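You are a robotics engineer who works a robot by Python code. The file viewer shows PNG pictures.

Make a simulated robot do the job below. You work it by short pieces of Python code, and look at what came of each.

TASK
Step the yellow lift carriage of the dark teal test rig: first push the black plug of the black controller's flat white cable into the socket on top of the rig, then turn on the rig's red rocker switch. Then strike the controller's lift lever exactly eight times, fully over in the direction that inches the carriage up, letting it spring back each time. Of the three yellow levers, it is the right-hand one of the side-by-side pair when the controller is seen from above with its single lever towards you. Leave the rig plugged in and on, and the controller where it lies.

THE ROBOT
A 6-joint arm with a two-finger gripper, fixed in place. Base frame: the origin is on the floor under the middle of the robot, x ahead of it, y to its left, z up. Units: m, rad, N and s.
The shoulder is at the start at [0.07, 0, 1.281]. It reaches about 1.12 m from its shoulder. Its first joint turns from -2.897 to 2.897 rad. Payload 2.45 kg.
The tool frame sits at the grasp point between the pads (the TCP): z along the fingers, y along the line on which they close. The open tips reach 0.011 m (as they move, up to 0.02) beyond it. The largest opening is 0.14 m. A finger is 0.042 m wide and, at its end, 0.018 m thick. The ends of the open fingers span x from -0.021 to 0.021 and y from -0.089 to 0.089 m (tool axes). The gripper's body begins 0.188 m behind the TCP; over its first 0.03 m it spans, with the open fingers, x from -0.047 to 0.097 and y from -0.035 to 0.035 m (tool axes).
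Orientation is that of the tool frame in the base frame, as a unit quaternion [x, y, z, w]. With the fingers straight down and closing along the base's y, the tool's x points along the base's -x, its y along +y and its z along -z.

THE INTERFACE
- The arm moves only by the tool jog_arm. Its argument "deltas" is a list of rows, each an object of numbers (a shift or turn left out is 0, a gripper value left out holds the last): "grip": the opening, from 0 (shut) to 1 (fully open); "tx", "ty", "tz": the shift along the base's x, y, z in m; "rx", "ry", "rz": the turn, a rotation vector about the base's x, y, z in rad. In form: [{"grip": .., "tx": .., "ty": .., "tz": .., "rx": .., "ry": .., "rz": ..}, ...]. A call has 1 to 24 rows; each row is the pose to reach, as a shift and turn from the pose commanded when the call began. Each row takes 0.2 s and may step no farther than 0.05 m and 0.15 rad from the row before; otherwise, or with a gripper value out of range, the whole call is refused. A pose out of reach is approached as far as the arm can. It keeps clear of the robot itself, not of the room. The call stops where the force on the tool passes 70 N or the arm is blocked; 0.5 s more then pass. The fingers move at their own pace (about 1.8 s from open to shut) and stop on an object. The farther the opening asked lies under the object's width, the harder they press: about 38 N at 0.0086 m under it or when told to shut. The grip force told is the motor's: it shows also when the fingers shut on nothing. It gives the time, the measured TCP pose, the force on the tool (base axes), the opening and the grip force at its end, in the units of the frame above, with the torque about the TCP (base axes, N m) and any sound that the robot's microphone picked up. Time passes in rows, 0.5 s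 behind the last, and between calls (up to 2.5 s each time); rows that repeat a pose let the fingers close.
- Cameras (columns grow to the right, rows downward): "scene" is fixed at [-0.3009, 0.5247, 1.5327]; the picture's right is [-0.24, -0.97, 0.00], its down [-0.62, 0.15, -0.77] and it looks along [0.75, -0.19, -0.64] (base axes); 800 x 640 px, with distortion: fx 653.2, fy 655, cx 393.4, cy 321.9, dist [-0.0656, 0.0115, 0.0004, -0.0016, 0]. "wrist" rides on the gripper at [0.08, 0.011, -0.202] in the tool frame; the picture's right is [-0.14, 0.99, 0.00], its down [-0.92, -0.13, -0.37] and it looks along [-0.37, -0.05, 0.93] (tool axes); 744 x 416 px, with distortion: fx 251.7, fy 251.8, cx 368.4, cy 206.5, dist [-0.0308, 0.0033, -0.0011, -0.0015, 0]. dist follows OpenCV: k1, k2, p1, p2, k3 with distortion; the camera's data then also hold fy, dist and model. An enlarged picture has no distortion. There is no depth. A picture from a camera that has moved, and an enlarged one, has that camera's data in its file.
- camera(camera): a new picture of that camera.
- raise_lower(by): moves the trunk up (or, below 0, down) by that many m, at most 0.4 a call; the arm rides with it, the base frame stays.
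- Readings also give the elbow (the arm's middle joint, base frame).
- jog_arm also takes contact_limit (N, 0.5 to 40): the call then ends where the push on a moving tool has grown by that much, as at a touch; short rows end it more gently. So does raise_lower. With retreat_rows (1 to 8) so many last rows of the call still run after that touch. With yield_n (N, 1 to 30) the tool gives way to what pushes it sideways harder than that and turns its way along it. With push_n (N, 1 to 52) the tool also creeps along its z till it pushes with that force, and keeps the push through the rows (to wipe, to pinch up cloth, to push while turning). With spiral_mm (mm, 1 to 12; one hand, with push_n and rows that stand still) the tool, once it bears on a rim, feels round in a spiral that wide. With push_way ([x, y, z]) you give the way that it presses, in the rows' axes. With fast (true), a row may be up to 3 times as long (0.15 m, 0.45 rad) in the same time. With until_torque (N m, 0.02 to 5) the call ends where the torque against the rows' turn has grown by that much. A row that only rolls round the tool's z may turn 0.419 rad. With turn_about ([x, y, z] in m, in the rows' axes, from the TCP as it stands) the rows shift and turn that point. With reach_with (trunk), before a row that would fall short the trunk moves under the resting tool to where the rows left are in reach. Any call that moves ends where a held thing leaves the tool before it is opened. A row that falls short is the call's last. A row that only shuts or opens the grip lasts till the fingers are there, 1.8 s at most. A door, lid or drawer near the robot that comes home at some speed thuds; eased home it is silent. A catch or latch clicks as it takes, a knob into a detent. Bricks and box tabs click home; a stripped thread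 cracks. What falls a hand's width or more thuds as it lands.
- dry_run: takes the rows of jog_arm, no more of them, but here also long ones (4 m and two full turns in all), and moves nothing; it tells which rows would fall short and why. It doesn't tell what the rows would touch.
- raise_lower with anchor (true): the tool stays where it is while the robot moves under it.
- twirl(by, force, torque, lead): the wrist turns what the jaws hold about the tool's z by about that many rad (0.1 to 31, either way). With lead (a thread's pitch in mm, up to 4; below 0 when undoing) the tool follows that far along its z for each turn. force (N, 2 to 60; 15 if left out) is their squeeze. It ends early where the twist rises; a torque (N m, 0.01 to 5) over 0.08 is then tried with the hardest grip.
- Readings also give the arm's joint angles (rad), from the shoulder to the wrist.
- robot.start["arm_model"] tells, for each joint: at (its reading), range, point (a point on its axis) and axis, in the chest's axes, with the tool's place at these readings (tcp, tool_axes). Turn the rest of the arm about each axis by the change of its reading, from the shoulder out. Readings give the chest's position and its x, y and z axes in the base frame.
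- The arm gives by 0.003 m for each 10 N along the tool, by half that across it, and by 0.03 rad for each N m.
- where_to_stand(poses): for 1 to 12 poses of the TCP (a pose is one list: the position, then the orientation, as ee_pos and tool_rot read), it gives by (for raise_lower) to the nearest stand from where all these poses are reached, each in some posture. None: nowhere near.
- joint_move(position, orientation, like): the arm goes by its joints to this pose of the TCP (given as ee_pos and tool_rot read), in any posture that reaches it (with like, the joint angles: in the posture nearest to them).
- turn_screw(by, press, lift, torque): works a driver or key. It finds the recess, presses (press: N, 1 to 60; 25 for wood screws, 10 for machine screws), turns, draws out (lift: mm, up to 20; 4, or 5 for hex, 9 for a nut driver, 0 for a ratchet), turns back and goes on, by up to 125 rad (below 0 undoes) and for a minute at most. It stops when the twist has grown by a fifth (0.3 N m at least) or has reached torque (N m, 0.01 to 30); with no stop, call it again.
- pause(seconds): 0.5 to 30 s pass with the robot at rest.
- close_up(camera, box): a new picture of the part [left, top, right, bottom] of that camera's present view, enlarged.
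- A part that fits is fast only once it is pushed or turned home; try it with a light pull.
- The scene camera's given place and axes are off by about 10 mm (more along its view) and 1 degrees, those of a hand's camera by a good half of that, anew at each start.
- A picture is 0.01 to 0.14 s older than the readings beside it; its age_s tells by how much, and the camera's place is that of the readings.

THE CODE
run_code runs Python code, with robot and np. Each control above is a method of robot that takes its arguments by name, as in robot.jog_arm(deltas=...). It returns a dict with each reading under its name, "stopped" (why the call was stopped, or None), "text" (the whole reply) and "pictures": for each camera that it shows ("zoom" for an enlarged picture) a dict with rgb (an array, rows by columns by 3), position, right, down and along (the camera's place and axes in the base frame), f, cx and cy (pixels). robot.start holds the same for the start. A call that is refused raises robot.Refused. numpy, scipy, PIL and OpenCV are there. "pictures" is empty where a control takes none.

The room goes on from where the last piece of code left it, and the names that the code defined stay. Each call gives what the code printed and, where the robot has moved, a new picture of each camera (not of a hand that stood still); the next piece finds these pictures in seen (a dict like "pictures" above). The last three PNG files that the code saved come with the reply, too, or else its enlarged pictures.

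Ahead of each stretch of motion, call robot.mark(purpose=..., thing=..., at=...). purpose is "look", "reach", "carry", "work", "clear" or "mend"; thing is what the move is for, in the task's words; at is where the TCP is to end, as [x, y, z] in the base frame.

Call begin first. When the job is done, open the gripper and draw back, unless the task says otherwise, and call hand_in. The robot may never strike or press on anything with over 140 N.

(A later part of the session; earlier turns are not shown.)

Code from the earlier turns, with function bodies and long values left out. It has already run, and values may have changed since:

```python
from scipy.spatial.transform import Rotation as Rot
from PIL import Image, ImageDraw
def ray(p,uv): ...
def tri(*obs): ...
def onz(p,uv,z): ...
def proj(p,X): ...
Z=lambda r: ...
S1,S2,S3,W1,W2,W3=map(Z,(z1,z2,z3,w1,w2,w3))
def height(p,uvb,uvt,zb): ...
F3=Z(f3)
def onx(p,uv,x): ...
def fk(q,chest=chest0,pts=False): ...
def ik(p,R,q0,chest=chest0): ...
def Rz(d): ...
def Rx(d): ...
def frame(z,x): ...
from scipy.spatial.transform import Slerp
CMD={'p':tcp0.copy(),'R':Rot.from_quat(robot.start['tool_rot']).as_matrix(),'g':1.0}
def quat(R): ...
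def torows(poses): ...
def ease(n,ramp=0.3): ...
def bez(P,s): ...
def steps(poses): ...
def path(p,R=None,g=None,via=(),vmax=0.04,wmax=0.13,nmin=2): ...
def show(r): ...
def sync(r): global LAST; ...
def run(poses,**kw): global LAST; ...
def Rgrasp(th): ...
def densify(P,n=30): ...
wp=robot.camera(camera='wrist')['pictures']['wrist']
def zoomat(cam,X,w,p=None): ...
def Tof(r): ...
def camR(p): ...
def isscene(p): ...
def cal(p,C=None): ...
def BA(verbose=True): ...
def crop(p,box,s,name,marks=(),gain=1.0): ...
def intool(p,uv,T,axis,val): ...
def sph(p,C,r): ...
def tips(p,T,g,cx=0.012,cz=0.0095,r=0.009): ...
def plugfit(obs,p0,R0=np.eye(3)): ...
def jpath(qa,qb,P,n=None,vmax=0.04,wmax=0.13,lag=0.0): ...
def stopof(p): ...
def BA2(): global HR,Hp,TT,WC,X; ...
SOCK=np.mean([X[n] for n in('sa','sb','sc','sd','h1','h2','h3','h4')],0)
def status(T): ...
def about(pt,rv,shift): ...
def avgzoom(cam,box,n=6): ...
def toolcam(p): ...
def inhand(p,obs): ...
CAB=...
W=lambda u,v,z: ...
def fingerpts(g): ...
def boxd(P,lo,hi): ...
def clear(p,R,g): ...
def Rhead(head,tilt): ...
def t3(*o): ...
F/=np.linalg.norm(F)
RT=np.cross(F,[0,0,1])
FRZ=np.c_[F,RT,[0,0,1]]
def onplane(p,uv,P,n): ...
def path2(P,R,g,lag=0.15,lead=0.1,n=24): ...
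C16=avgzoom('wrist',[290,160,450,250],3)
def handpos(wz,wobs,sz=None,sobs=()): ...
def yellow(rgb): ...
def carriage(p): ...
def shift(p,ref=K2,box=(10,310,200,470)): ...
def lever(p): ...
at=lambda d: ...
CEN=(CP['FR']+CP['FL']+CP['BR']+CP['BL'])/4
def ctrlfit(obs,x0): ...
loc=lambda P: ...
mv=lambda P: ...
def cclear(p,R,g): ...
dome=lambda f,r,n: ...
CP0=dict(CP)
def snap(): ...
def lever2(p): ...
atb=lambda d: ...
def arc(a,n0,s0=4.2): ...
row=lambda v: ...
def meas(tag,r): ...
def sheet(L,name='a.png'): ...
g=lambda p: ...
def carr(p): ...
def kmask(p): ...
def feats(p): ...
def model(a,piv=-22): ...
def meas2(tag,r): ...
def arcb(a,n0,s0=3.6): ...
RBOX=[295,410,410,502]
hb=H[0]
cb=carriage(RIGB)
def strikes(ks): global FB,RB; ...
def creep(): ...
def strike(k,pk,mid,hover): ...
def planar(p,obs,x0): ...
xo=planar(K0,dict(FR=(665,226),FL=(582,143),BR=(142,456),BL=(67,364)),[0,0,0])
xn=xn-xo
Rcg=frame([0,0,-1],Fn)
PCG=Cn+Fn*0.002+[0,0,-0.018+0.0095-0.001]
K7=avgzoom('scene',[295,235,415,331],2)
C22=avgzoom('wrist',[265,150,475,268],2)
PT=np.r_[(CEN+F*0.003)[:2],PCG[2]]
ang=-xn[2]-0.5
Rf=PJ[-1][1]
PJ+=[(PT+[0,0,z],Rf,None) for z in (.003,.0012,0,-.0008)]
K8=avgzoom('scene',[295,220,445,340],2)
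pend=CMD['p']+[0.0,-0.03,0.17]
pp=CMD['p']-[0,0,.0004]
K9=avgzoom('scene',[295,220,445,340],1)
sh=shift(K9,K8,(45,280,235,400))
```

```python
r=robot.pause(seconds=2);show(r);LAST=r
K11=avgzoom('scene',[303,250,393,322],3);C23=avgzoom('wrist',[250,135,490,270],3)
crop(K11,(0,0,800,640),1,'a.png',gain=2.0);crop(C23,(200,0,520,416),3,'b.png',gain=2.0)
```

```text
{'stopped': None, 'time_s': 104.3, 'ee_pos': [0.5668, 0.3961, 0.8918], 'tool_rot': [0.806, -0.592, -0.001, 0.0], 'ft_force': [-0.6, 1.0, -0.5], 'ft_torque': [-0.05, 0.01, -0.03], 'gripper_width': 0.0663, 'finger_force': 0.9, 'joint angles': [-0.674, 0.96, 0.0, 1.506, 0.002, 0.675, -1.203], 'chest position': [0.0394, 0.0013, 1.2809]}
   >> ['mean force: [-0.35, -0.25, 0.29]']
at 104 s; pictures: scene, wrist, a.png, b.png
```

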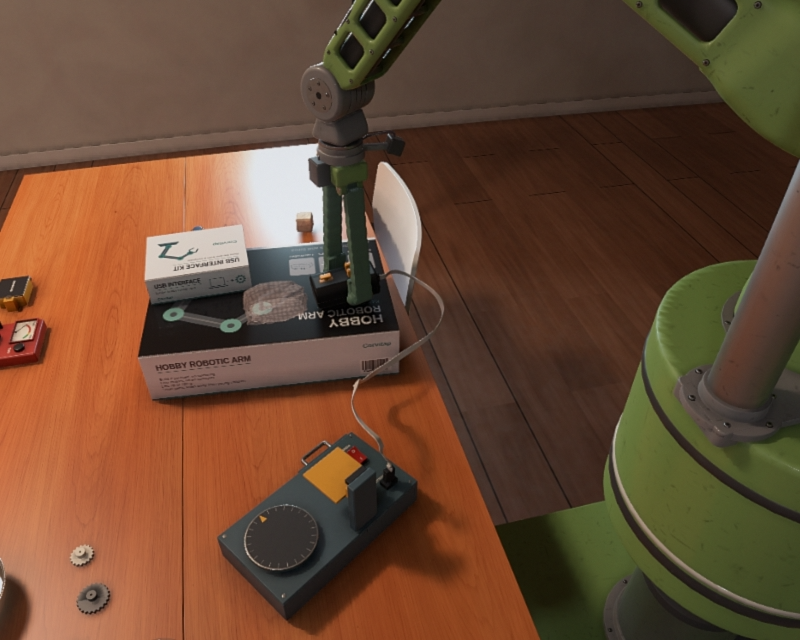

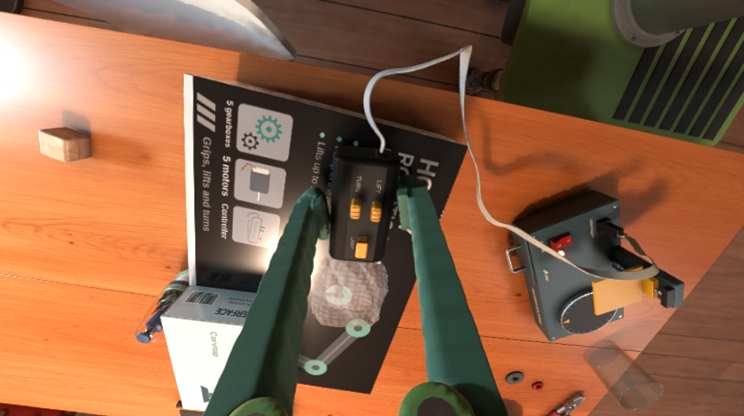

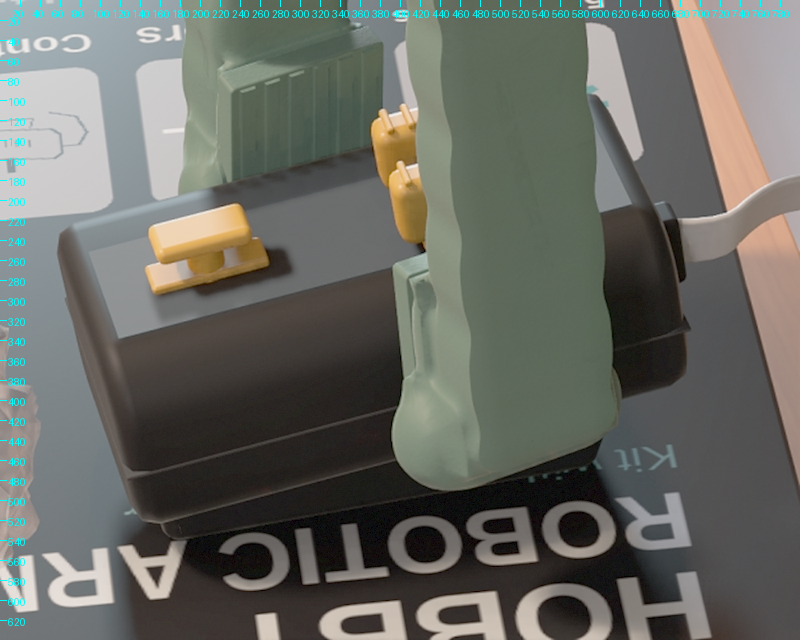

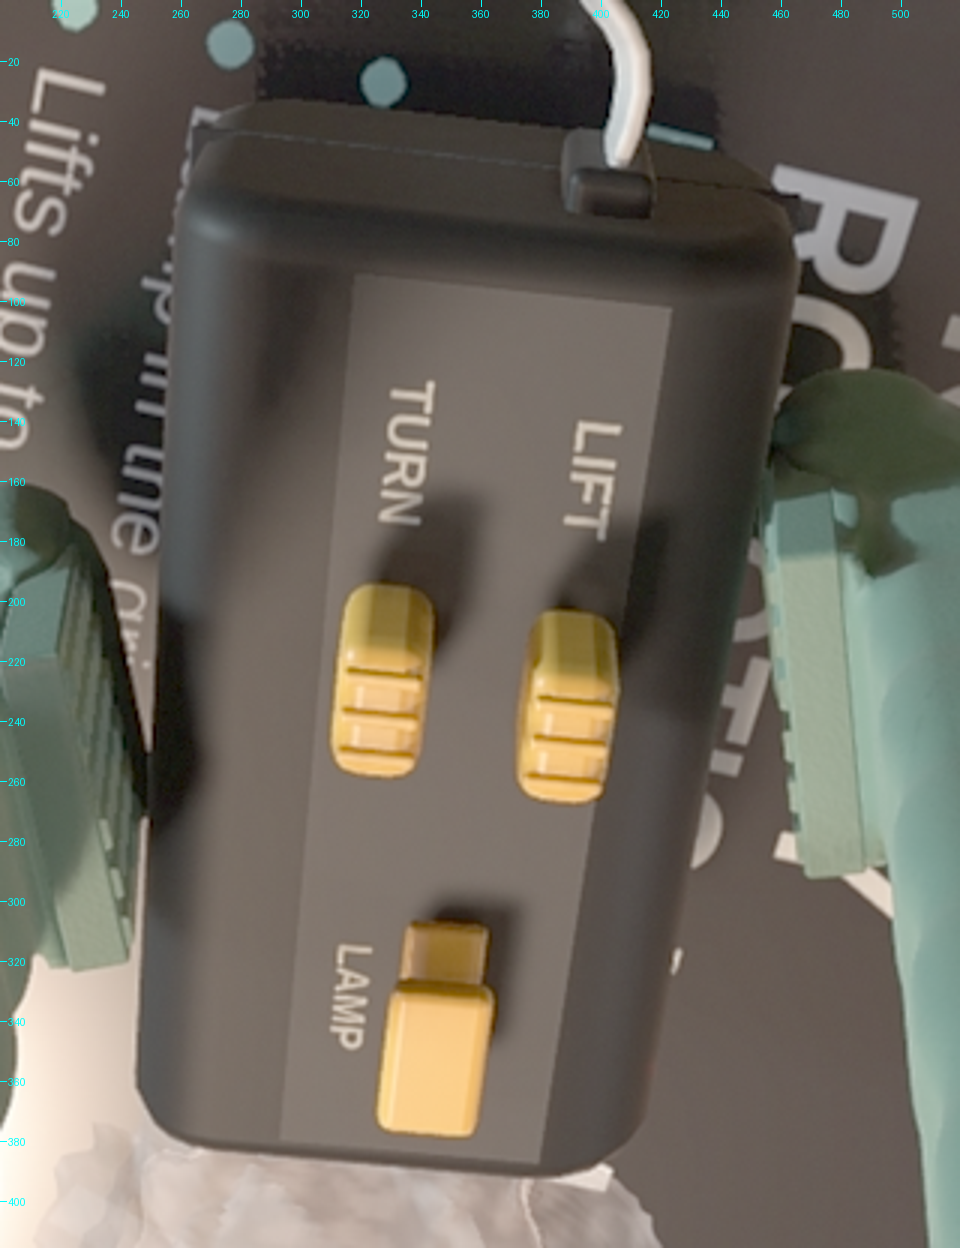

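```python
CP=dict(CP0)
d_,R_=ctrlfit([(C23,'FR',(423.5,102)),(C23,'FL',(318,90.5)),(C23,'BR',(379.5,387)),(C23,'BL',(293,379)),(K11,'BR',(119,337)),(K11,'BL',(89,252)),(K11,'FR',(638,206))],np.r_[0,0,0,0,0,-.25])
print(d_,(Rot.from_matrix(FRZ.T@R_@FRZ)).as_rotvec()*57.3,Rot.from_matrix(R_).as_euler('ZXY',degrees=True),'normal lean (F,R)',np.degrees(FRZ.T@R_[:,2])[:2])
print(planar(K11,dict(BR=(119,337),BL=(89,252),FR=(638,206)),[0,0,-15])-xo)
print(shift(avgzoom('scene',[295,220,445,340],1),K9,(45,280,235,400)))
```

```text
[-1.3  1.3  0.   0.1 -0.9  2.8 -0.5  1.1  1.5  1.   3.9 -0.2 -2.1  0.7]
[-0.001   0.0022 -0.0018] [ 1.6814  0.7489 15.027 ] [-15.0264  -0.0477   1.8346] normal lean (F,R) [ 0.9593 -1.5642]
[ 0.1  2.8  2.4 -2.4 -2.4 -0.2]
[ -0.0029   0.0022 -14.7218]
[-0.096  -0.0104]
at 104 s; pictures: 406_zoom.png
```

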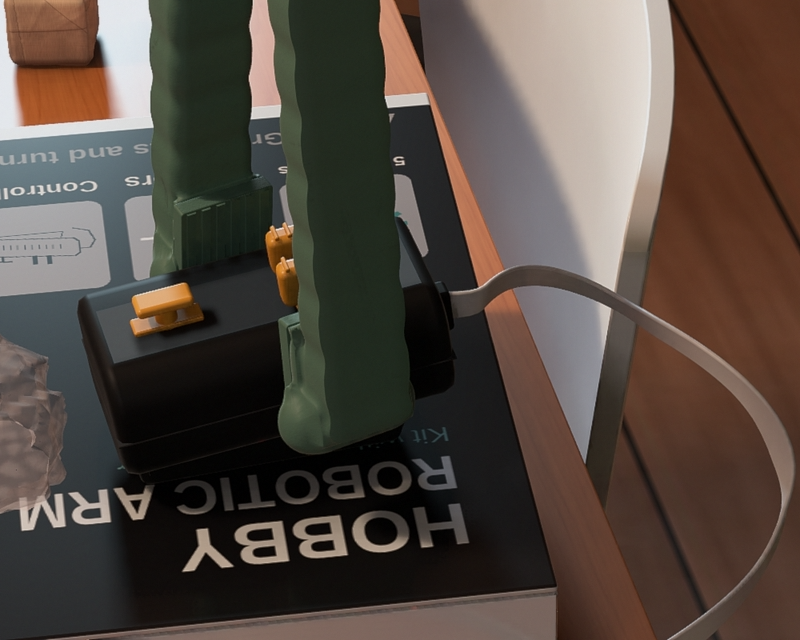

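```python
pa=CMD['p'].copy();pb=pa+[-0.020,0,0]
robot.mark(purpose='mend',thing='set the black controller straight where it lay',at=[float(v) for v in pb])
PK=[(pa,Rf,0.054/.14),(pa+[0,0,.003],Rf,None)]+[(pa+(pb-pa)*s+[0,0,.005],Rf,None) for s in (.15,.5,.85,1)]
r=run(PK);r=robot.pause(seconds=2);show(r)
r=run([(pb+[0,0,z],Rf,None) for z in (.003,.001,0,-.0008,-.0008,-.0008)])
K12=avgzoom('scene',[295,230,445,350],1)
r=run([(CMD['p']+[0,0,-.0004*i],Rf,0.066/.14) for i in (1,2,3,4)])
K13=avgzoom('scene',[295,230,445,350],1);print(shift(K13,K12,(45,260,235,400)))
Image.fromarray(np.hstack([((k['rgb']/255)**(1/1.6)*255).astype(np.uint8)[100:600,:650] for k in (K12,K13)])).save('a.png')
```

```text
{'stopped': None, 'time_s': 106.7, 'ee_pos': [0.5468, 0.3958, 0.8965], 'tool_rot': [0.805, -0.593, 0.001, 0.0], 'ft_force': [-0.4, -0.3, -1.4], 'ft_torque': [0.0, 0.03, -0.03], 'gripper_width': 0.0611, 'finger_force': 21.1, 'joint angles': [-0.695, 0.925, 0.0, 1.571, 0.0, 0.646, -1.178], 'chest position': [0.0395, 0.0014, 1.2809]}
   >> ["joints allow a turn about the tool's z of: [4.189, -1.745]"]
{'stopped': None, 'time_s': 108.7, 'ee_pos': [0.5469, 0.3957, 0.8963], 'tool_rot': [0.805, -0.593, 0.0, -0.001], 'ft_force': [-0.5, 1.2, -1.7], 'ft_torque': [-0.01, 0.01, 0.0], 'gripper_width': 0.0611, 'finger_force': 20.6, 'joint angles': [-0.693, 0.927, 0.0, 1.569, 0.002, 0.646, -1.18], 'chest position': [0.0394, 0.0014, 1.2809]}
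   >> ['mean force: [-0.35, 0.21, -0.92]']
{'stopped': None, 'time_s': 109.9, 'ee_pos': [0.5467, 0.396, 0.8929], 'tool_rot': [0.805, -0.593, 0.001, 0.0], 'ft_force': [0.4, 0.1, 1.9], 'ft_torque': [-0.03, 0.02, -0.02], 'gripper_width': 0.0611, 'finger_force': 21.2, 'joint angles': [-0.693, 0.934, 0.0, 1.567, 0.002, 0.641, -1.178], 'chest position': [0.0393, 0.0012, 1.2809]}
   >> ['mean force: [-0.15, 0.0, 2.98]', "joints allow a turn about the tool's z of: [4.189, -1.745]"]
{'stopped': None, 'time_s': 111.3, 'ee_pos': [0.5468, 0.3974, 0.8889], 'tool_rot': [0.805, -0.593, 0.001, 0.0], 'ft_force': [-0.5, -1.5, 1.6], 'ft_torque': [0.0, -0.01, 0.0], 'gripper_width': 0.0661, 'finger_force': 0.5, 'joint angles': [-0.695, 0.939, 0.0, 1.567, 0.0, 0.635, -1.176], 'chest position': [0.0393, 0.0013, 1.2809]}
   >> ["joints allow a turn about the tool's z of: [4.189, -1.745]"]
[-1.5671 -1.0168]
at 111 s; pictures: scene, wrist, a.png
```

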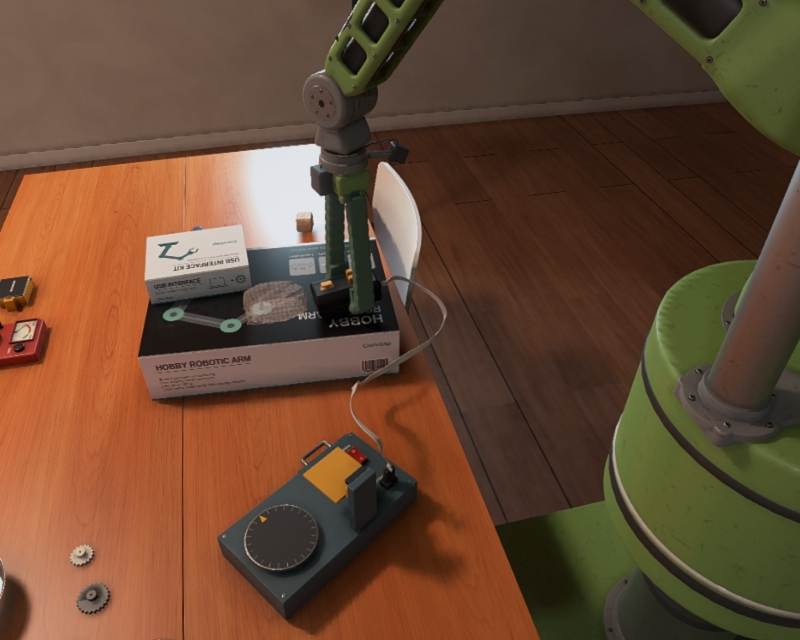

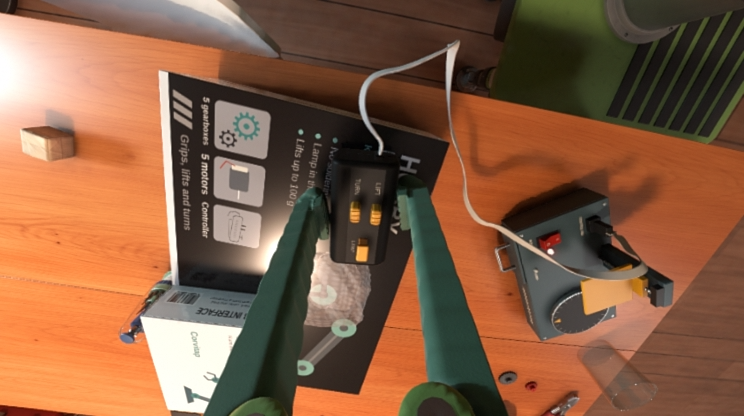

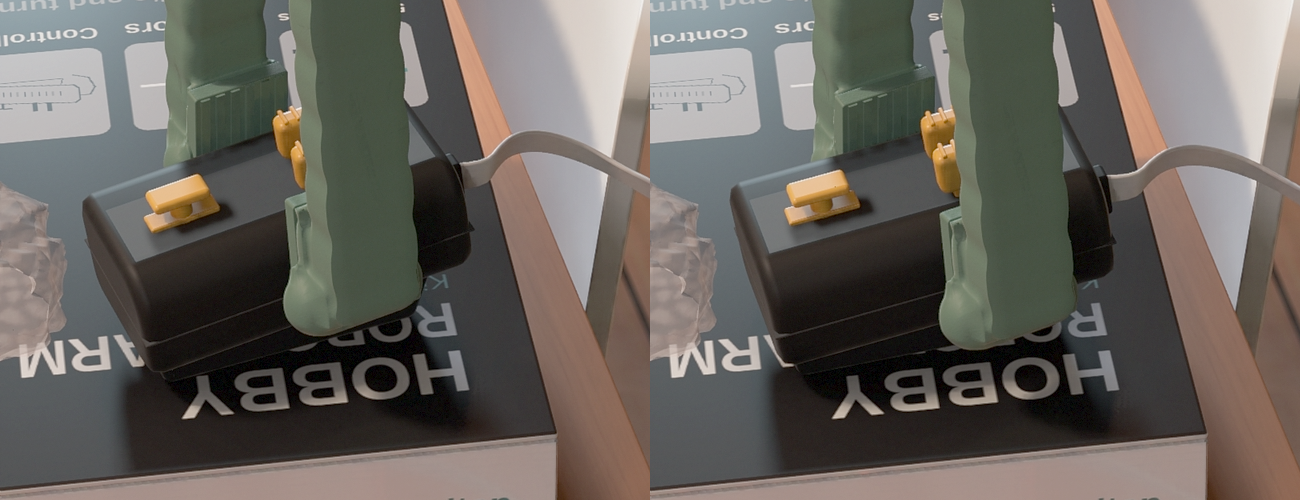

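```python
def resample(P,n):
    P=np.array(P,float);L=np.r_[0,np.cumsum(np.linalg.norm(np.diff(P,axis=0),axis=1))];s=np.linspace(0,L[-1],n)
    return np.c_[[np.interp(s,L,P[:,i]) for i in range(P.shape[1])]].T,L[-1]
def match3d(pa,A,pb,B,n=80):
    pa,pb=cal(pa),cal(pb);A=resample(A,n)[0];B=resample(B,n)[0]
    da=np.array([ray(pa,u)[1] for u in A]);db=np.array([ray(pb,u)[1] for u in B]);N=np.cross(da[:,None],db[None]);N/=np.linalg.norm(N,axis=2,keepdims=True)
    C=np.abs(N@(pb['position']-pa['position']));D=np.full((n,n),9.);D[0,0]=0;bk={}
    for i in range(n):
        for j in range(n):
            if i+j==0: continue
            o=[(D[i-a,j-b]+C[i,j]*(a+b)+(0.0008 if a!=b else 0),(i-a,j-b)) for a,b in((1,1),(1,0),(0,1)) if i>=a and j>=b];D[i,j],bk[i,j]=min(o)
    k=(n-1,n-1);P=[k]
    while k!=(0,0): k=bk[k];P.append(k)
    P=P[::-1];print('err',np.mean([C[k] for k in P]).round(4),max(C[k] for k in P).round(4))
    return np.array([tri((pa,A[i]),(pb,B[j]))[0] for i,j in P])
L1=match3d(S2,[(449,264),(468,258),(485,215),(510,180),(545,160),(600,160),(660,163),(720,160),(748,135),(745,110),(715,112),(660,127),(600,150),(540,176),(500,205),(472,235)],W3,[(222,232),(212,250),(200,275),(180,290),(150,286),(120,290),(103,315),(115,345),(150,343),(185,315),(210,285),(224,266)])
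L2=match3d(F3,[(287,237),(315,242),(350,249),(385,268),(412,305),(437,342),(459,380),(478,412),(497,447),(514,478),(518,501),(505,521),(487,537),(472,555),(460,574),(441,583)],W3,[(226,221),(197,217),(175,206),(156,188),(143,165),(130,142),(116,118),(108,97),(110,86),(125,78),(138,64),(150,61)])
INIT,LEN=resample(np.vstack([L1,L2]),41);print(LEN);print(INIT[::2])
print(resample(CAB,2)[1])
Q1=Z(robot.close_up(camera='scene',box=[290,265,480,495]));Q2=Z(robot.close_up(camera='wrist',box=[320,20,700,345]))
```

```text
err 0.0017 0.0139
err 0.0007 0.0045
0.6639661155363155
[[0.5786 0.3382 0.8926]
 [0.6049 0.3192 0.8955]
 [0.6205 0.2976 0.8996]
 [0.6153 0.2663 0.897 ]
 [0.6203 0.2375 0.8905]
 [0.6464 0.2254 0.8919]
 [0.6699 0.2369 0.8742]
 [0.6742 0.2655 0.8638]
 [0.6613 0.2918 0.8632]
 [0.6436 0.3162 0.8589]
 [0.6192 0.3273 0.8772]
 [0.5947 0.3372 0.8803]
 [0.5706 0.348  0.8602]
 [0.5597 0.32   0.8533]
 [0.5394 0.2972 0.8428]
 [0.5155 0.2846 0.8251]
 [0.4881 0.2743 0.8095]
 [0.4623 0.2645 0.7924]
 [0.4359 0.2603 0.7795]
 [0.4221 0.2807 0.7695]
 [0.4097 0.3068 0.7576]]
0.6002981962173396
at 111 s; pictures: 414_zoom.png, 415_zoom.png
```

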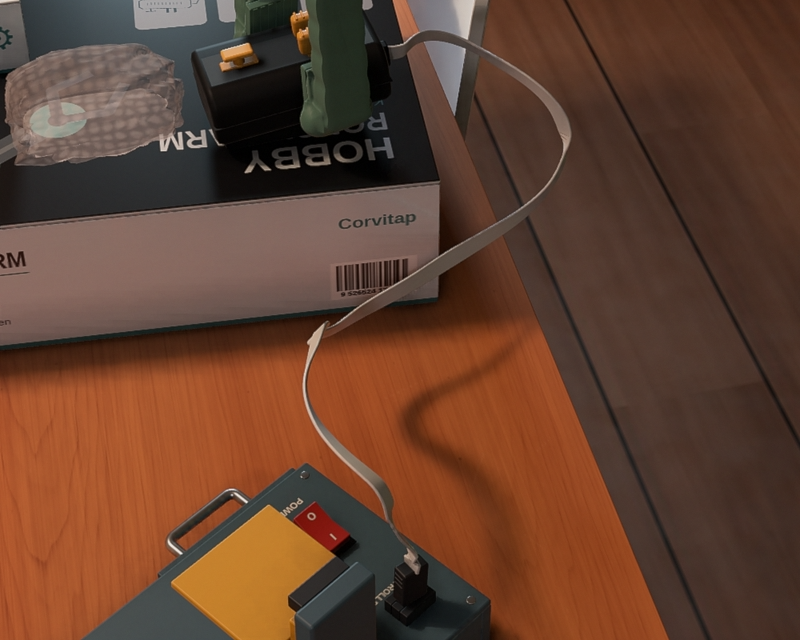

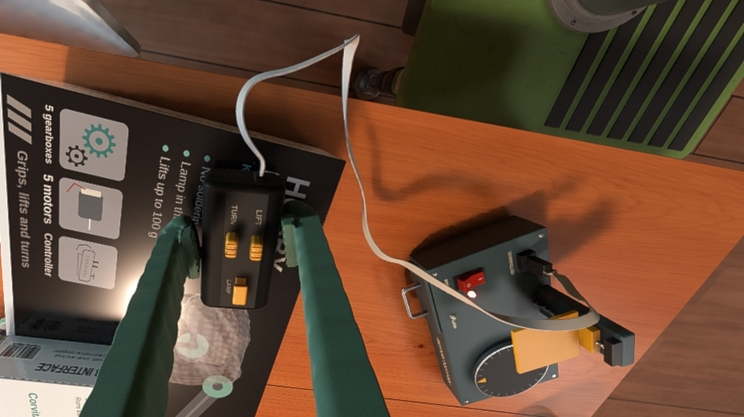

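```python
from scipy.ndimage import gaussian_filter1d
NOW=match3d(Q1,[(390,52),(405,50),(422,37),(460,41),(500,62),(540,90),(562,120),(565,150),(548,188),(515,217),(470,246),(420,276),(370,306),(330,328),(312,345),(306,385),(318,425),(350,462),(380,492),(392,530),(410,556)],Q2,[(261,176),(262,160),(245,137),(240,108),(250,83),(285,70),(325,54),(352,40),(347,70),(346,120),(356,170),(363,215),(372,245),(390,260),(415,268),(450,292),(495,315),(540,324),(585,321),(592,313),(570,290),(548,268)])
NOW,Ln=resample(NOW,29);print(Ln)
I2=INIT.copy();I2[19:24,2]=0.857;I2[19:25,:2]=np.linspace(I2[18,:2],[0.570,0.343],7)[1:]+np.c_[np.zeros(6),[.004,.008,.01,.009,.005,0]]
Is=gaussian_filter1d(I2,0.9,axis=0,mode='nearest');Is[0]=I2[0];Is[-1]=I2[-1];REST,Lr=resample(Is,29);print(Lr)
E0=np.diff(REST,axis=0);NJ=len(E0)+1
def skew(v): return np.array([[0,-v[2],v[1]],[v[2],0,-v[0]],[-v[1],v[0],0]])
def Jl(t):
    a=np.linalg.norm(t)+1e-9;K=skew(t);return np.eye(3)+(1-np.cos(a))/a**2*K+(a-np.sin(a))/a**3*K@K
def rod(th,p0,R0,pe,Re,it=40,w=0.0,E=None):
    E=E0 if E is None else E
    for _ in range(it):
        Rs=Rot.from_rotvec(th).as_matrix();R=R0;P=[p0];A=[]
        for i in range(NJ):
            A.append(R@Jl(th[i]));R=R@Rs[i]
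            if i<NJ-1: P.append(P[-1]+R@E[i])
        P=np.array(P);J=np.hstack([np.vstack([-skew(P[-1]-P[i])@A[i],A[i]]) for i in range(NJ)])
        gq=np.concatenate([A[i].T@np.cross((P[i:]-P[i]).sum(0),[0,0,-w]) for i in range(NJ)])
        e=np.r_[pe-P[-1],Rot.from_matrix(Re@R.T).as_rotvec()];x=th.ravel()-gq;G=J@J.T
        lam=np.linalg.solve(G,J@x);th=th+(J.T@np.linalg.solve(G,e)*0.8+0.35*(J.T@lam-x)).reshape(-1,3)
    Fc=-lam[:3]+[0,0,-w*NJ]*np.array(-1.0)*-1;Mc=np.linalg.solve(A[0].T,th[0])
    return th,P,lam[:3]+np.array([0,0,-w*NJ]),Mc
pe=SOCK+[0,0,.023];Rend=Rz(123.7)@Rx(-90);slr=Slerp([0,1],Rot.from_matrix([np.eye(3),Rend]))
th=np.zeros((NJ,3))
for s in np.linspace(0,1,16)[1:]: th,P,Fc,Mc=rod(th,REST[0],np.eye(3),bez([REST[-1],REST[-1]+[0,0,.13],[.25,.33,.89],pe],s),slr(s).as_matrix(),10)
th0,P,Fc,Mc=rod(th,REST[0],np.eye(3),pe,Rend,80)
def goto(th,a,b,n=6):
    for s in np.linspace(0,1,n+1)[1:]:
        x=np.array(a)*(1-s)+np.array(b)*s;R=Rz(x[2]);c=CEN+np.r_[x[:2],0];th,P,Fc,Mc=rod(th,c+R@(REST[0]-CEN),R,pe,Rend,12 if s<1 else 50)
    return th,P,Fc,Mc+np.cross(P[0]-np.r_[c[:2],.8485],Fc)
def plot(sets,name):
    im=Image.new('RGB',(1100,600),'white');d=ImageDraw.Draw(im)
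    for P,c in sets:
        d.line([((p[0]-.18)*1000,600-(p[1]-.1)*1000) for p in P],fill=c,width=2);d.line([(550+(p[0]-.18)*1000,600-(p[2]-.6)*1000) for p in P],fill=c,width=2)
    im.save(name)
t1,P1_,F1_,M1_=goto(th0,[0,0,0],[-.022,.002,-14]);print(F1_,M1_)
plot([(REST,'gray'),(CAB,'blue'),(P,'cyan'),(NOW,'red'),(P1_,'orange')],'a.png')
for x in ([0,0,0],[0,0,-15],[0,0,-45],[.016,-.014,-89],[0,0,22],[-.02,0,0],[-.02,0,22],[-.035,0,22],[0,.02,0],[0,-.02,0]):
    t1,P1_,F1_,M1_=goto(th0,[0,0,0],x);print(x,F1_,M1_)
```

```text
err 0.0013 0.0038
0.657810714595371
0.5790076829010502
[-3.8981  3.2921  1.2181] [-0.171  -0.0075 -0.6133]
[0, 0, 0] [-5.53    3.5974  1.1508] [-0.1355 -0.0327 -0.7388]
[0, 0, -15] [-4.4433  3.3985  1.0939] [-0.1537 -0.0225 -0.6921]
[0, 0, -45] [-2.7271  2.9001  0.953 ] [-0.1446  0.0346 -0.5357]
[0.016, -0.014, -89] [-1.7281  2.207   0.4101] [-0.0624  0.0439 -0.3324]
[0, 0, 22] [-7.415   3.5892  1.402 ] [-0.0784  0.0314 -0.685 ]
[-0.02, 0, 0] [-4.88    3.4918  1.2661] [-0.1506 -0.0179 -0.6544]
[-0.02, 0, 22] [-6.563   3.4559  1.4962] [-0.0866  0.0427 -0.5844]
[-0.035, 0, 22] [-6.0261  3.3693  1.5608] [-0.0916  0.0464 -0.5154]
[0, 0.02, 0] [-5.4349  3.3202  1.0289] [-0.1292 -0.0348 -0.7289]
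[0, -0.02, 0] [-5.6631  3.8756  1.2709] [-0.1396 -0.0312 -0.7522]
at 111 s; pictures: a.png
```

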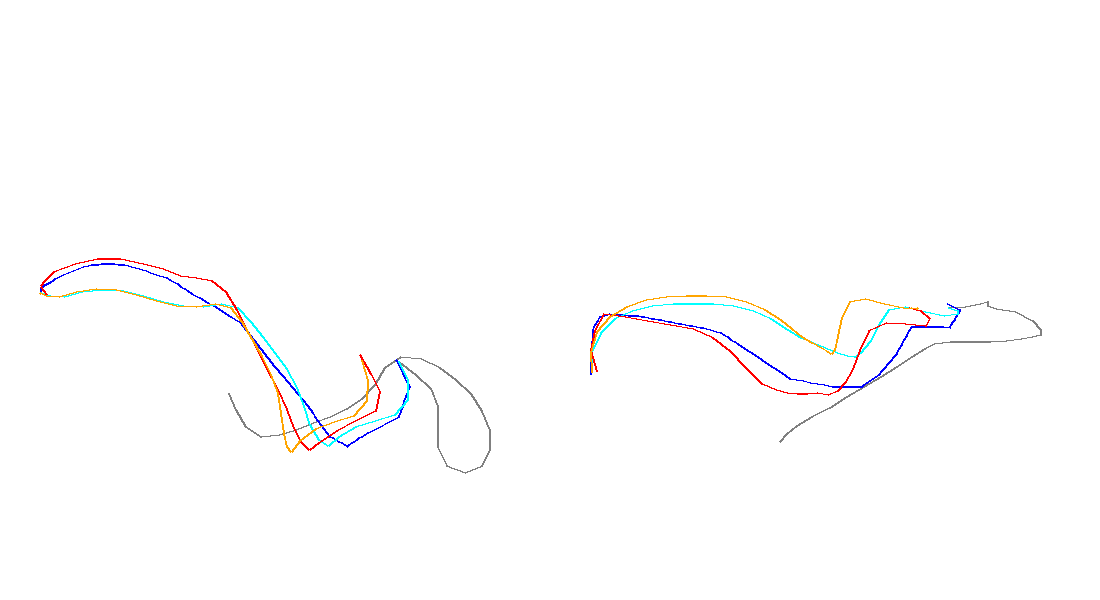

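```python
robot.mark(purpose='clear',thing='black controller',at=[float(v) for v in CMD['p']+[0,-.03,.17]])
r=run([(CMD['p']+[0,0,-.0004*i],Rf,0.0695/.14) for i in (1,2,3)])
K14=avgzoom('scene',[295,230,445,350],1);print(shift(K14,K13,(45,260,235,400)))
C24=avgzoom('wrist',[250,135,490,270],2);crop(C24,(200,0,520,416),2,'b.png',gain=2.0)
Image.fromarray(np.hstack([((k['rgb']/255)**(1/1.6)*255).astype(np.uint8)[100:600,:650] for k in (K13,K14)])).save('a.png')
```

```text
{'stopped': None, 'time_s': 112.1, 'ee_pos': [0.5463, 0.3956, 0.8889], 'tool_rot': [0.806, -0.591, 0.0, 0.0], 'ft_force': [-0.1, 0.5, 0.0], 'ft_torque': [0.0, 0.02, 0.03], 'gripper_width': 0.0692, 'finger_force': 0.1, 'joint angles': [-0.693, 0.939, 0.0, 1.569, 0.0, 0.634, -1.183], 'chest position': [0.0394, 0.0013, 1.2809]}
   >> ["joints allow a turn about the tool's z of: [4.189, -1.745]"]
[-0.3215 -0.3801]
at 112 s; pictures: scene, wrist, b.png, a.png
```

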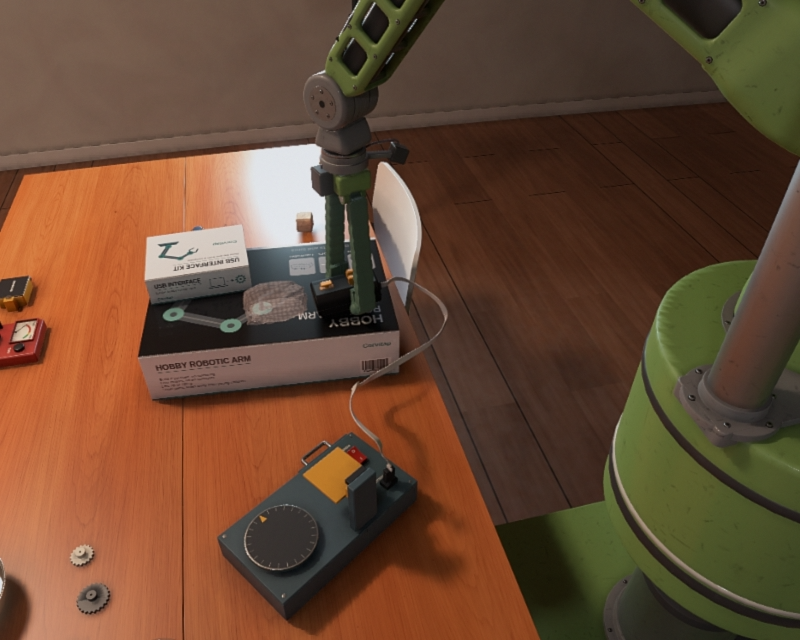

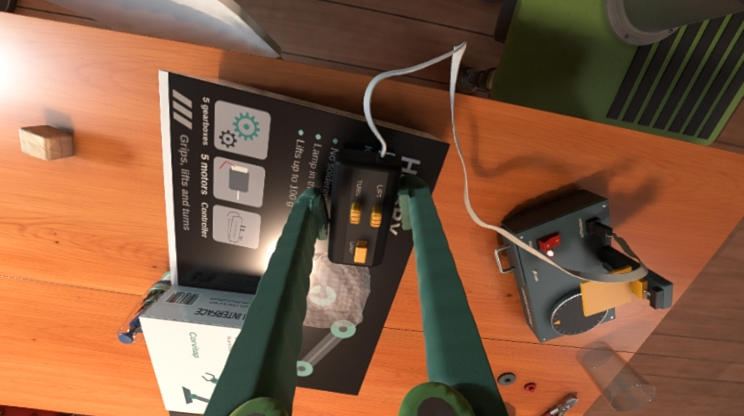

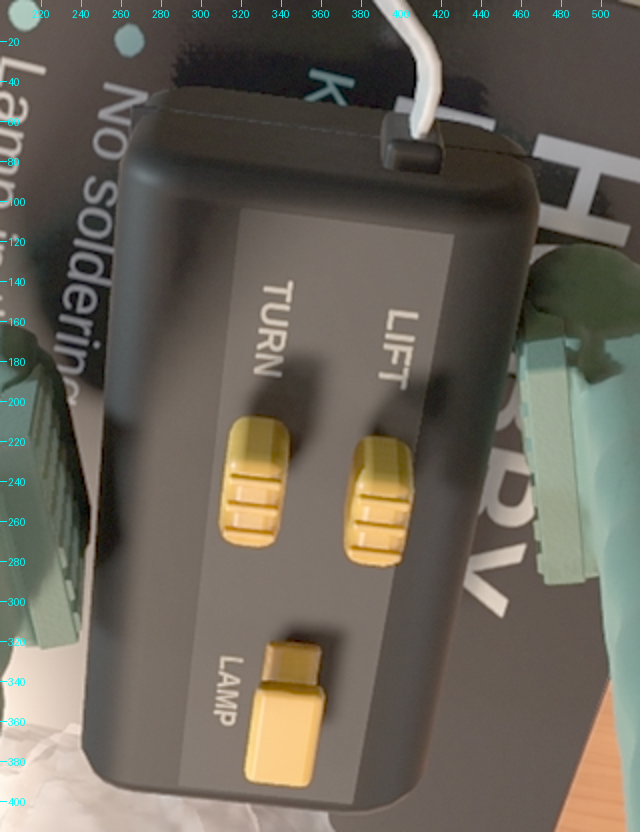

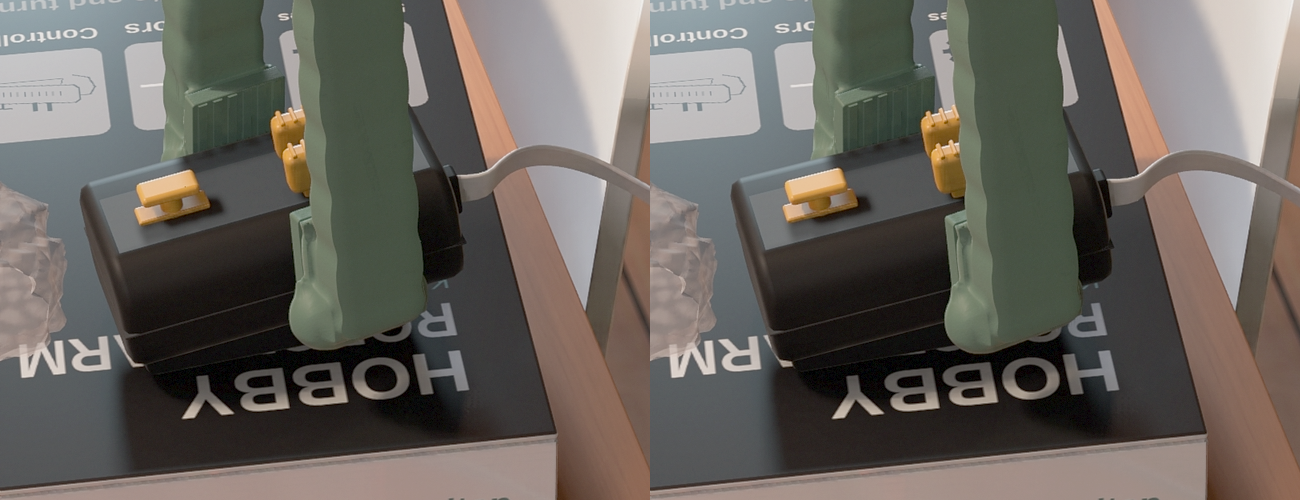

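```python
r=run([(CMD['p'].copy(),Rf,0.078/.14)])
K15=avgzoom('scene',[295,230,445,350],2);sh=shift(K15,K14,(45,260,235,400));print(sh)
if np.linalg.norm(sh)<0.4:
    pend=CMD['p']+[0,-.03,.17]
    r=run(path(pend,Rf,0.11/.14,via=[CMD['p']+[0,0,.14]],vmax=0.025))
    K16=avgzoom('scene',[295,230,445,350],2);print(shift(K16,K14,(45,260,235,400)))
    RF=avgzoom('scene',[200,400,440,592],2);print(hb+(carriage(avgzoom('scene',RBOX,1))-cb)*1000)
    wf=robot.camera(camera='wrist')['pictures']['wrist'];RW=zoomat('wrist',W(.04,.05,0),170,wf)
    crop(K16,(0,0,800,640),1,'a.png',gain=1.4);crop(RF,(0,0,800,640),1,'b.png',gain=1.3);crop(RW,(0,0,744,416),1,'c.png',gain=1.4)
```

```text
{'stopped': None, 'time_s': 112.9, 'ee_pos': [0.5463, 0.3956, 0.8888], 'tool_rot': [0.806, -0.591, 0.0, 0.0], 'ft_force': [-0.2, 0.5, 0.0], 'ft_torque': [0.02, -0.02, -0.03], 'gripper_width': 0.078, 'finger_force': 0.1, 'joint angles': [-0.693, 0.939, 0.0, 1.569, 0.0, 0.634, -1.183], 'chest position': [0.0394, 0.0013, 1.2809]}
   >> ['mean force: [0.21, -0.27, 0.09]', "joints allow a turn about the tool's z of: [4.189, -1.745]"]
[-0.6322 -0.3096]
at 113 s; pictures: scene, wrist, 422_zoom.png, 423_zoom.png
```

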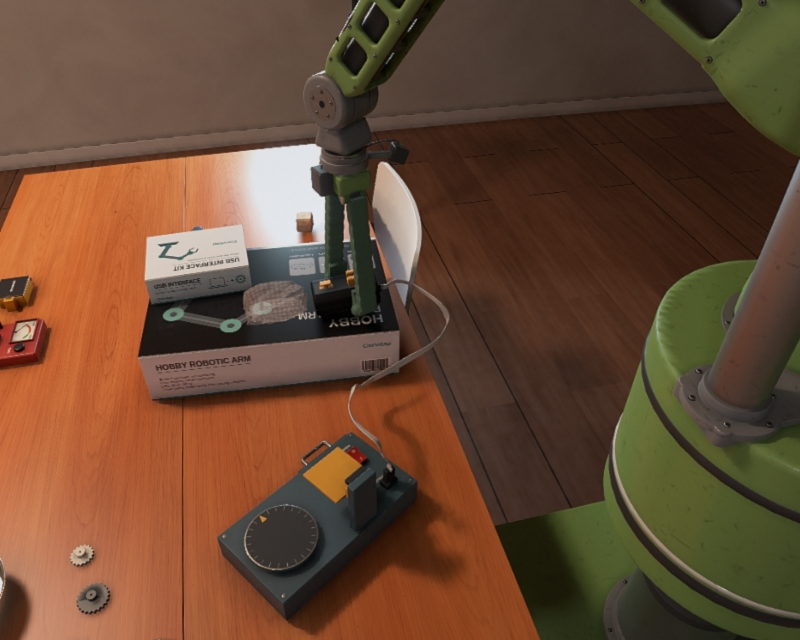

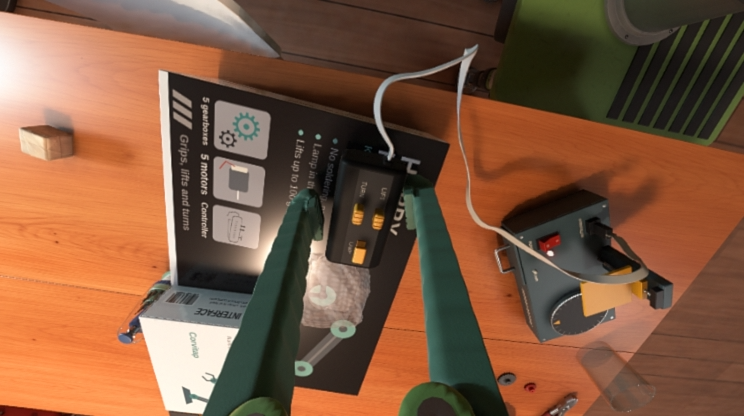

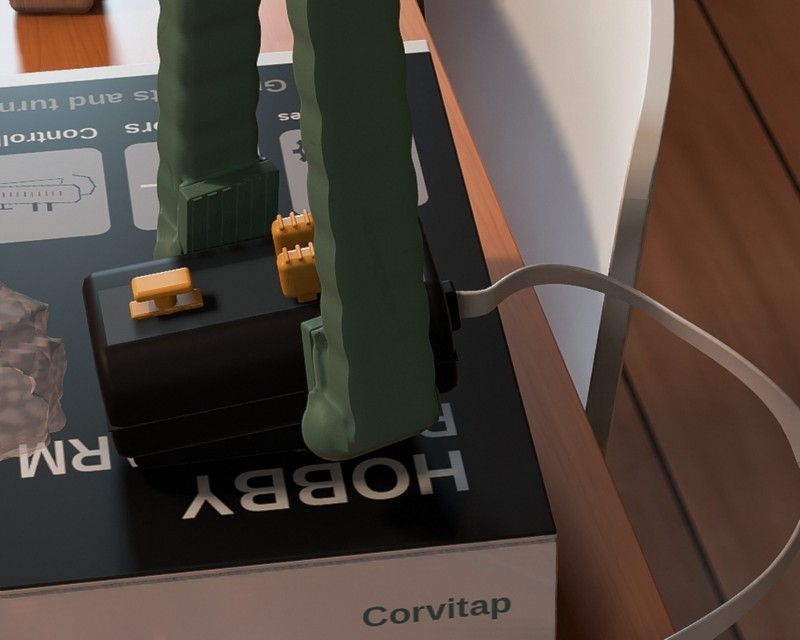

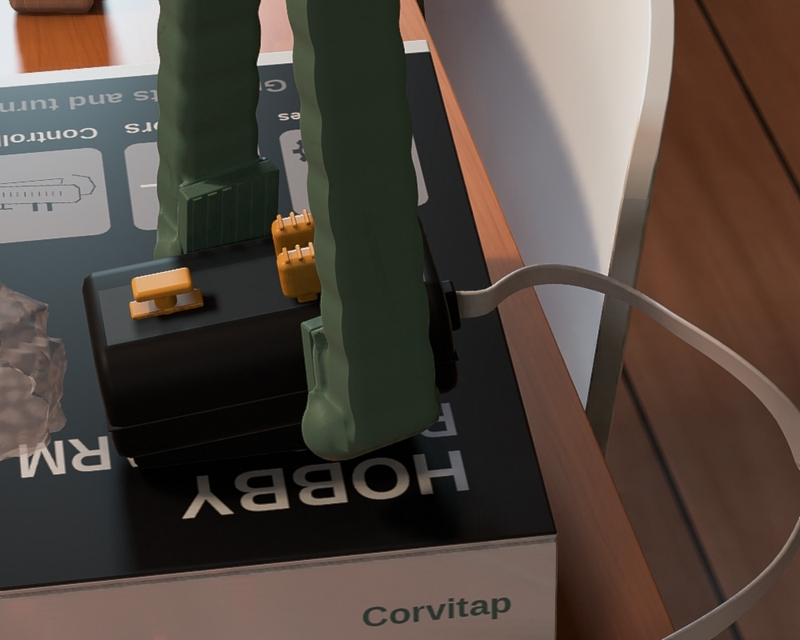

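```python
C25=avgzoom('wrist',[250,140,490,275],3);crop(C25,(200,0,520,416),3,'a.png',gain=2.0)
C26=avgzoom('wrist',[370,165,450,210],4);crop(C26,(0,0,744,416),1,'b.png',gain=2.4)
K17=avgzoom('scene',[303,258,393,330],3);crop(K17,(0,0,800,640),1,'c.png',gain=2.0)
print(shift(avgzoom('scene',[295,230,445,350],1),K15,(45,260,235,400)))
```

```text
[-0.0001  0.0002]
at 113 s; pictures: a.png, b.png, c.png
```

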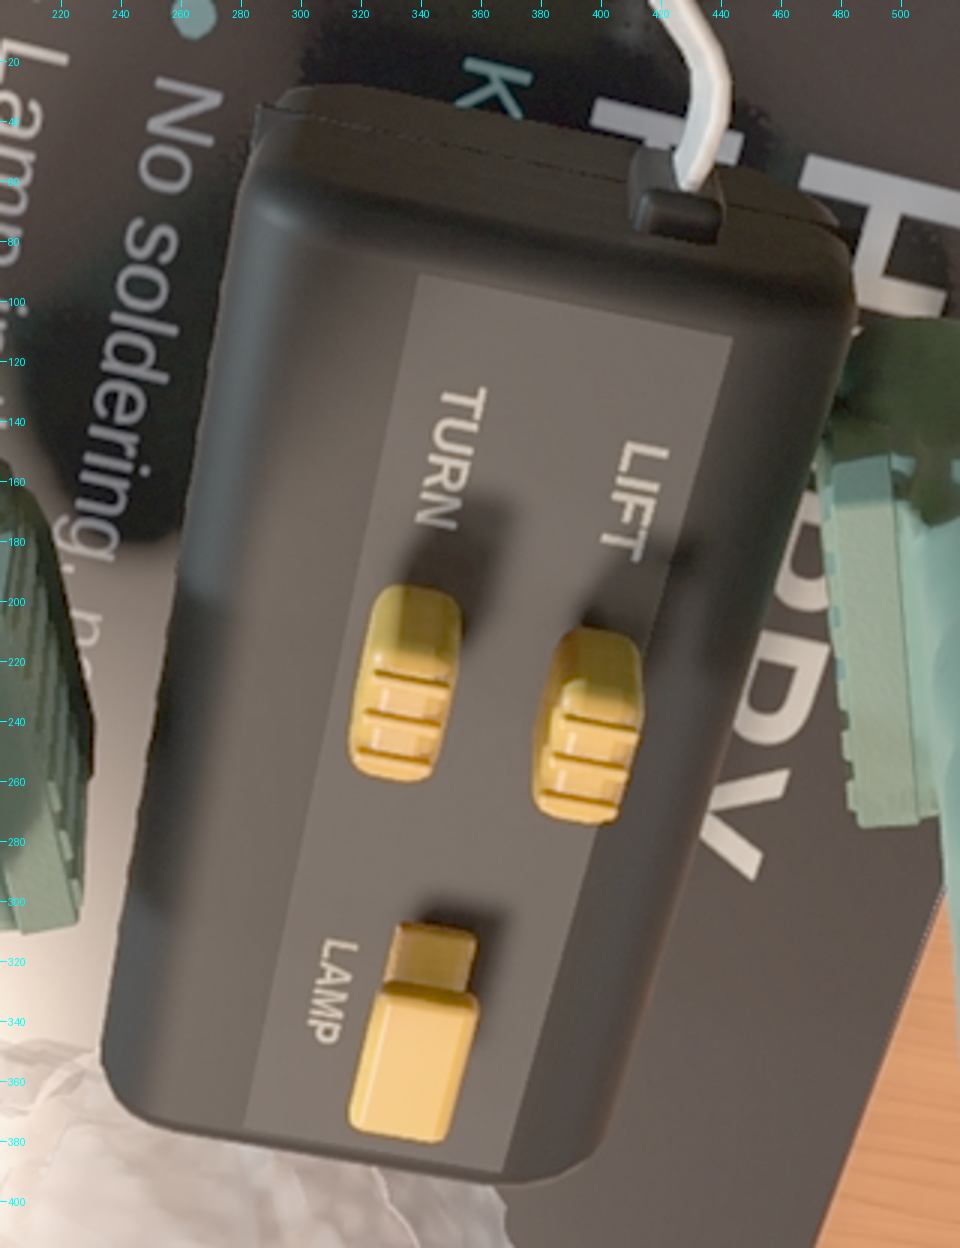

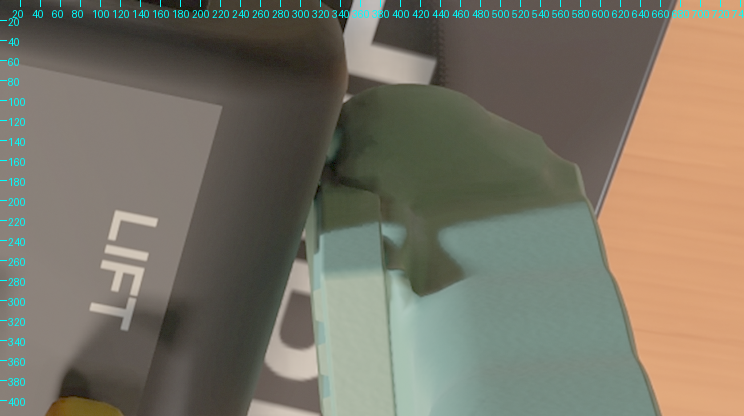

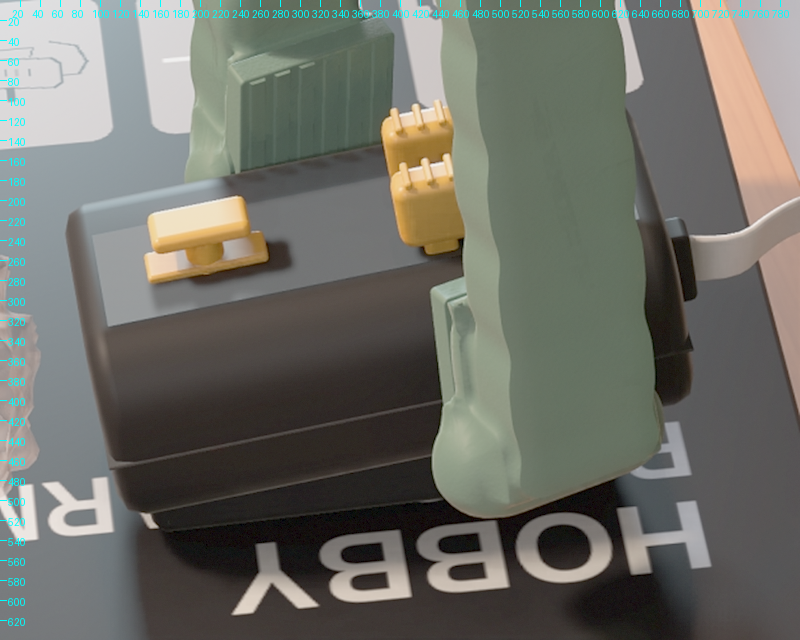

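```python
from scipy.optimize import linprog
d_,R_=ctrlfit([(C25,'FR',(444,112)),(C25,'FL',(339,91)),(C25,'BR',(366.5,390)),(C25,'BL',(280.5,375)),(K17,'BR',(108,325)),(K17,'BL',(92,236))],np.r_[-.025,0,0,0,0,-.35]);print(d_,Rot.from_matrix(R_).as_euler('ZXY',degrees=True))
def mureq(x,Fc,M,sc,Wt=0.97):
    R=Rz(x[2]);f,rt=R@F,R@RT;pts=[f*(a+.0113)+rt*b for a in(-.053,.027) for b in(-.0165,.0165)];com=f*0.0+[0,0,.028]
    Ft=Fc*sc+[0,0,-Wt];Mt=M*sc+np.cross(com,[0,0,-Wt])
    A=np.array([[1,p[1],-p[0]] for p in pts]).T;N=np.linalg.pinv(A)@-np.r_[Ft[2],Mt[:2]]
    if N.min()<0:
        k=[i for i in range(4) if i!=N.argmin()];N2=np.zeros(4);N2[k]=np.linalg.solve(A[:,k],-np.r_[Ft[2],Mt[:2]]);N=N2
    if N.min()<0: return np.nan,N
    Ae=np.zeros((3,9));Au=[]
    for i,p in enumerate(pts):
        Ae[:,2*i:2*i+2]=[[1,0],[0,1],[-p[1],p[0]]]
        for t in np.arange(24)*np.pi/12: a=np.zeros(9);a[2*i:2*i+2]=np.cos(t),np.sin(t);a[8]=-N[i];Au.append(a)
    s=linprog(np.r_[np.zeros(8),1],Au,np.zeros(len(Au)),Ae,-np.r_[Ft[:2],Mt[2]],bounds=[(None,None)]*9);return s.fun,N
crop(wp,(490,90,744,260),4,'a.png',[proj(cal(wp),p) for p in REST],gain=1.3)
crop(F3,(240,40,560,300),3,'b.png',[proj(cal(F3),p) for p in REST],gain=1.3)
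crop(W3,(80,170,280,370),4,'c.png',[proj(cal(W3),p) for p in REST],gain=1.3)
for x in ([0,0,0],[0,0,-15],[-.022,.002,-14],[-.026,.003,-21],[0,0,-45],[.016,-.014,-89],[0,0,22],[-.02,0,22],[-.035,0,22],[-.035,0,0],[-.035,0,-22],[-.03,.02,-22],[-.03,-.02,22]):
    t1,P1_,F1_,M1_=goto(th0,[0,0,0],x);print(x,F1_.round(1),M1_.round(2),[round(mureq(x,F1_,M1_,sc)[0],3) for sc in (.02,.035,.05)])
```

```text
[-1.6  0.9  0.4 -0.6 -0.3  1.9  0.1  0.4 -0.7  1.3  2.4 -0.5]
[-0.0221  0.0057 -0.0023] [-20.5883   0.0002   1.6292]
[0, 0, 0] [-5.5  3.6  1.2] [-0.14 -0.03 -0.74] [0.43, 0.799, 1.217]
[0, 0, -15] [-4.4  3.4  1.1] [-0.15 -0.02 -0.69] [0.4, 0.743, 1.13]
[-0.022, 0.002, -14] [-3.9  3.3  1.2] [-0.17 -0.01 -0.61] [0.36, 0.675, 1.041]
[-0.026, 0.003, -21] [-3.4  3.2  1.2] [-0.18  0.01 -0.57] [0.337, 0.631, 0.974]
[0, 0, -45] [-2.7  2.9  1. ] [-0.14  0.03 -0.54] [0.309, 0.568, 0.856]
[0.016, -0.014, -89] [-1.7  2.2  0.4] [-0.06  0.04 -0.33] [0.191, 0.345, 0.508]
[0, 0, 22] [-7.4  3.6  1.4] [-0.08  0.03 -0.69] [0.407, 0.745, 1.118]
[-0.02, 0, 22] [-6.6  3.5  1.5] [-0.09  0.04 -0.58] [0.351, 0.646, 0.974]
[-0.035, 0, 22] [-6.   3.4  1.6] [-0.09  0.05 -0.52] [0.313, 0.579, 0.875]
[-0.035, 0, 0] [-4.5  3.4  1.4] [-0.16 -0.01 -0.6 ] [0.354, 0.669, 1.039]
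[-0.035, 0, -22] [-3.1  3.1  1.3] [-0.19  0.01 -0.54] [0.321, 0.606, 0.942]
[-0.03, 0.02, -22] [-3.2  3.   1.1] [-0.17  0.01 -0.54] [0.318, 0.593, 0.911]
[-0.03, -0.02, 22] [-6.3  3.6  1.7] [-0.08  0.06 -0.51] [0.316, 0.583, 0.88]
at 113 s; pictures: a.png, b.png, c.png
```

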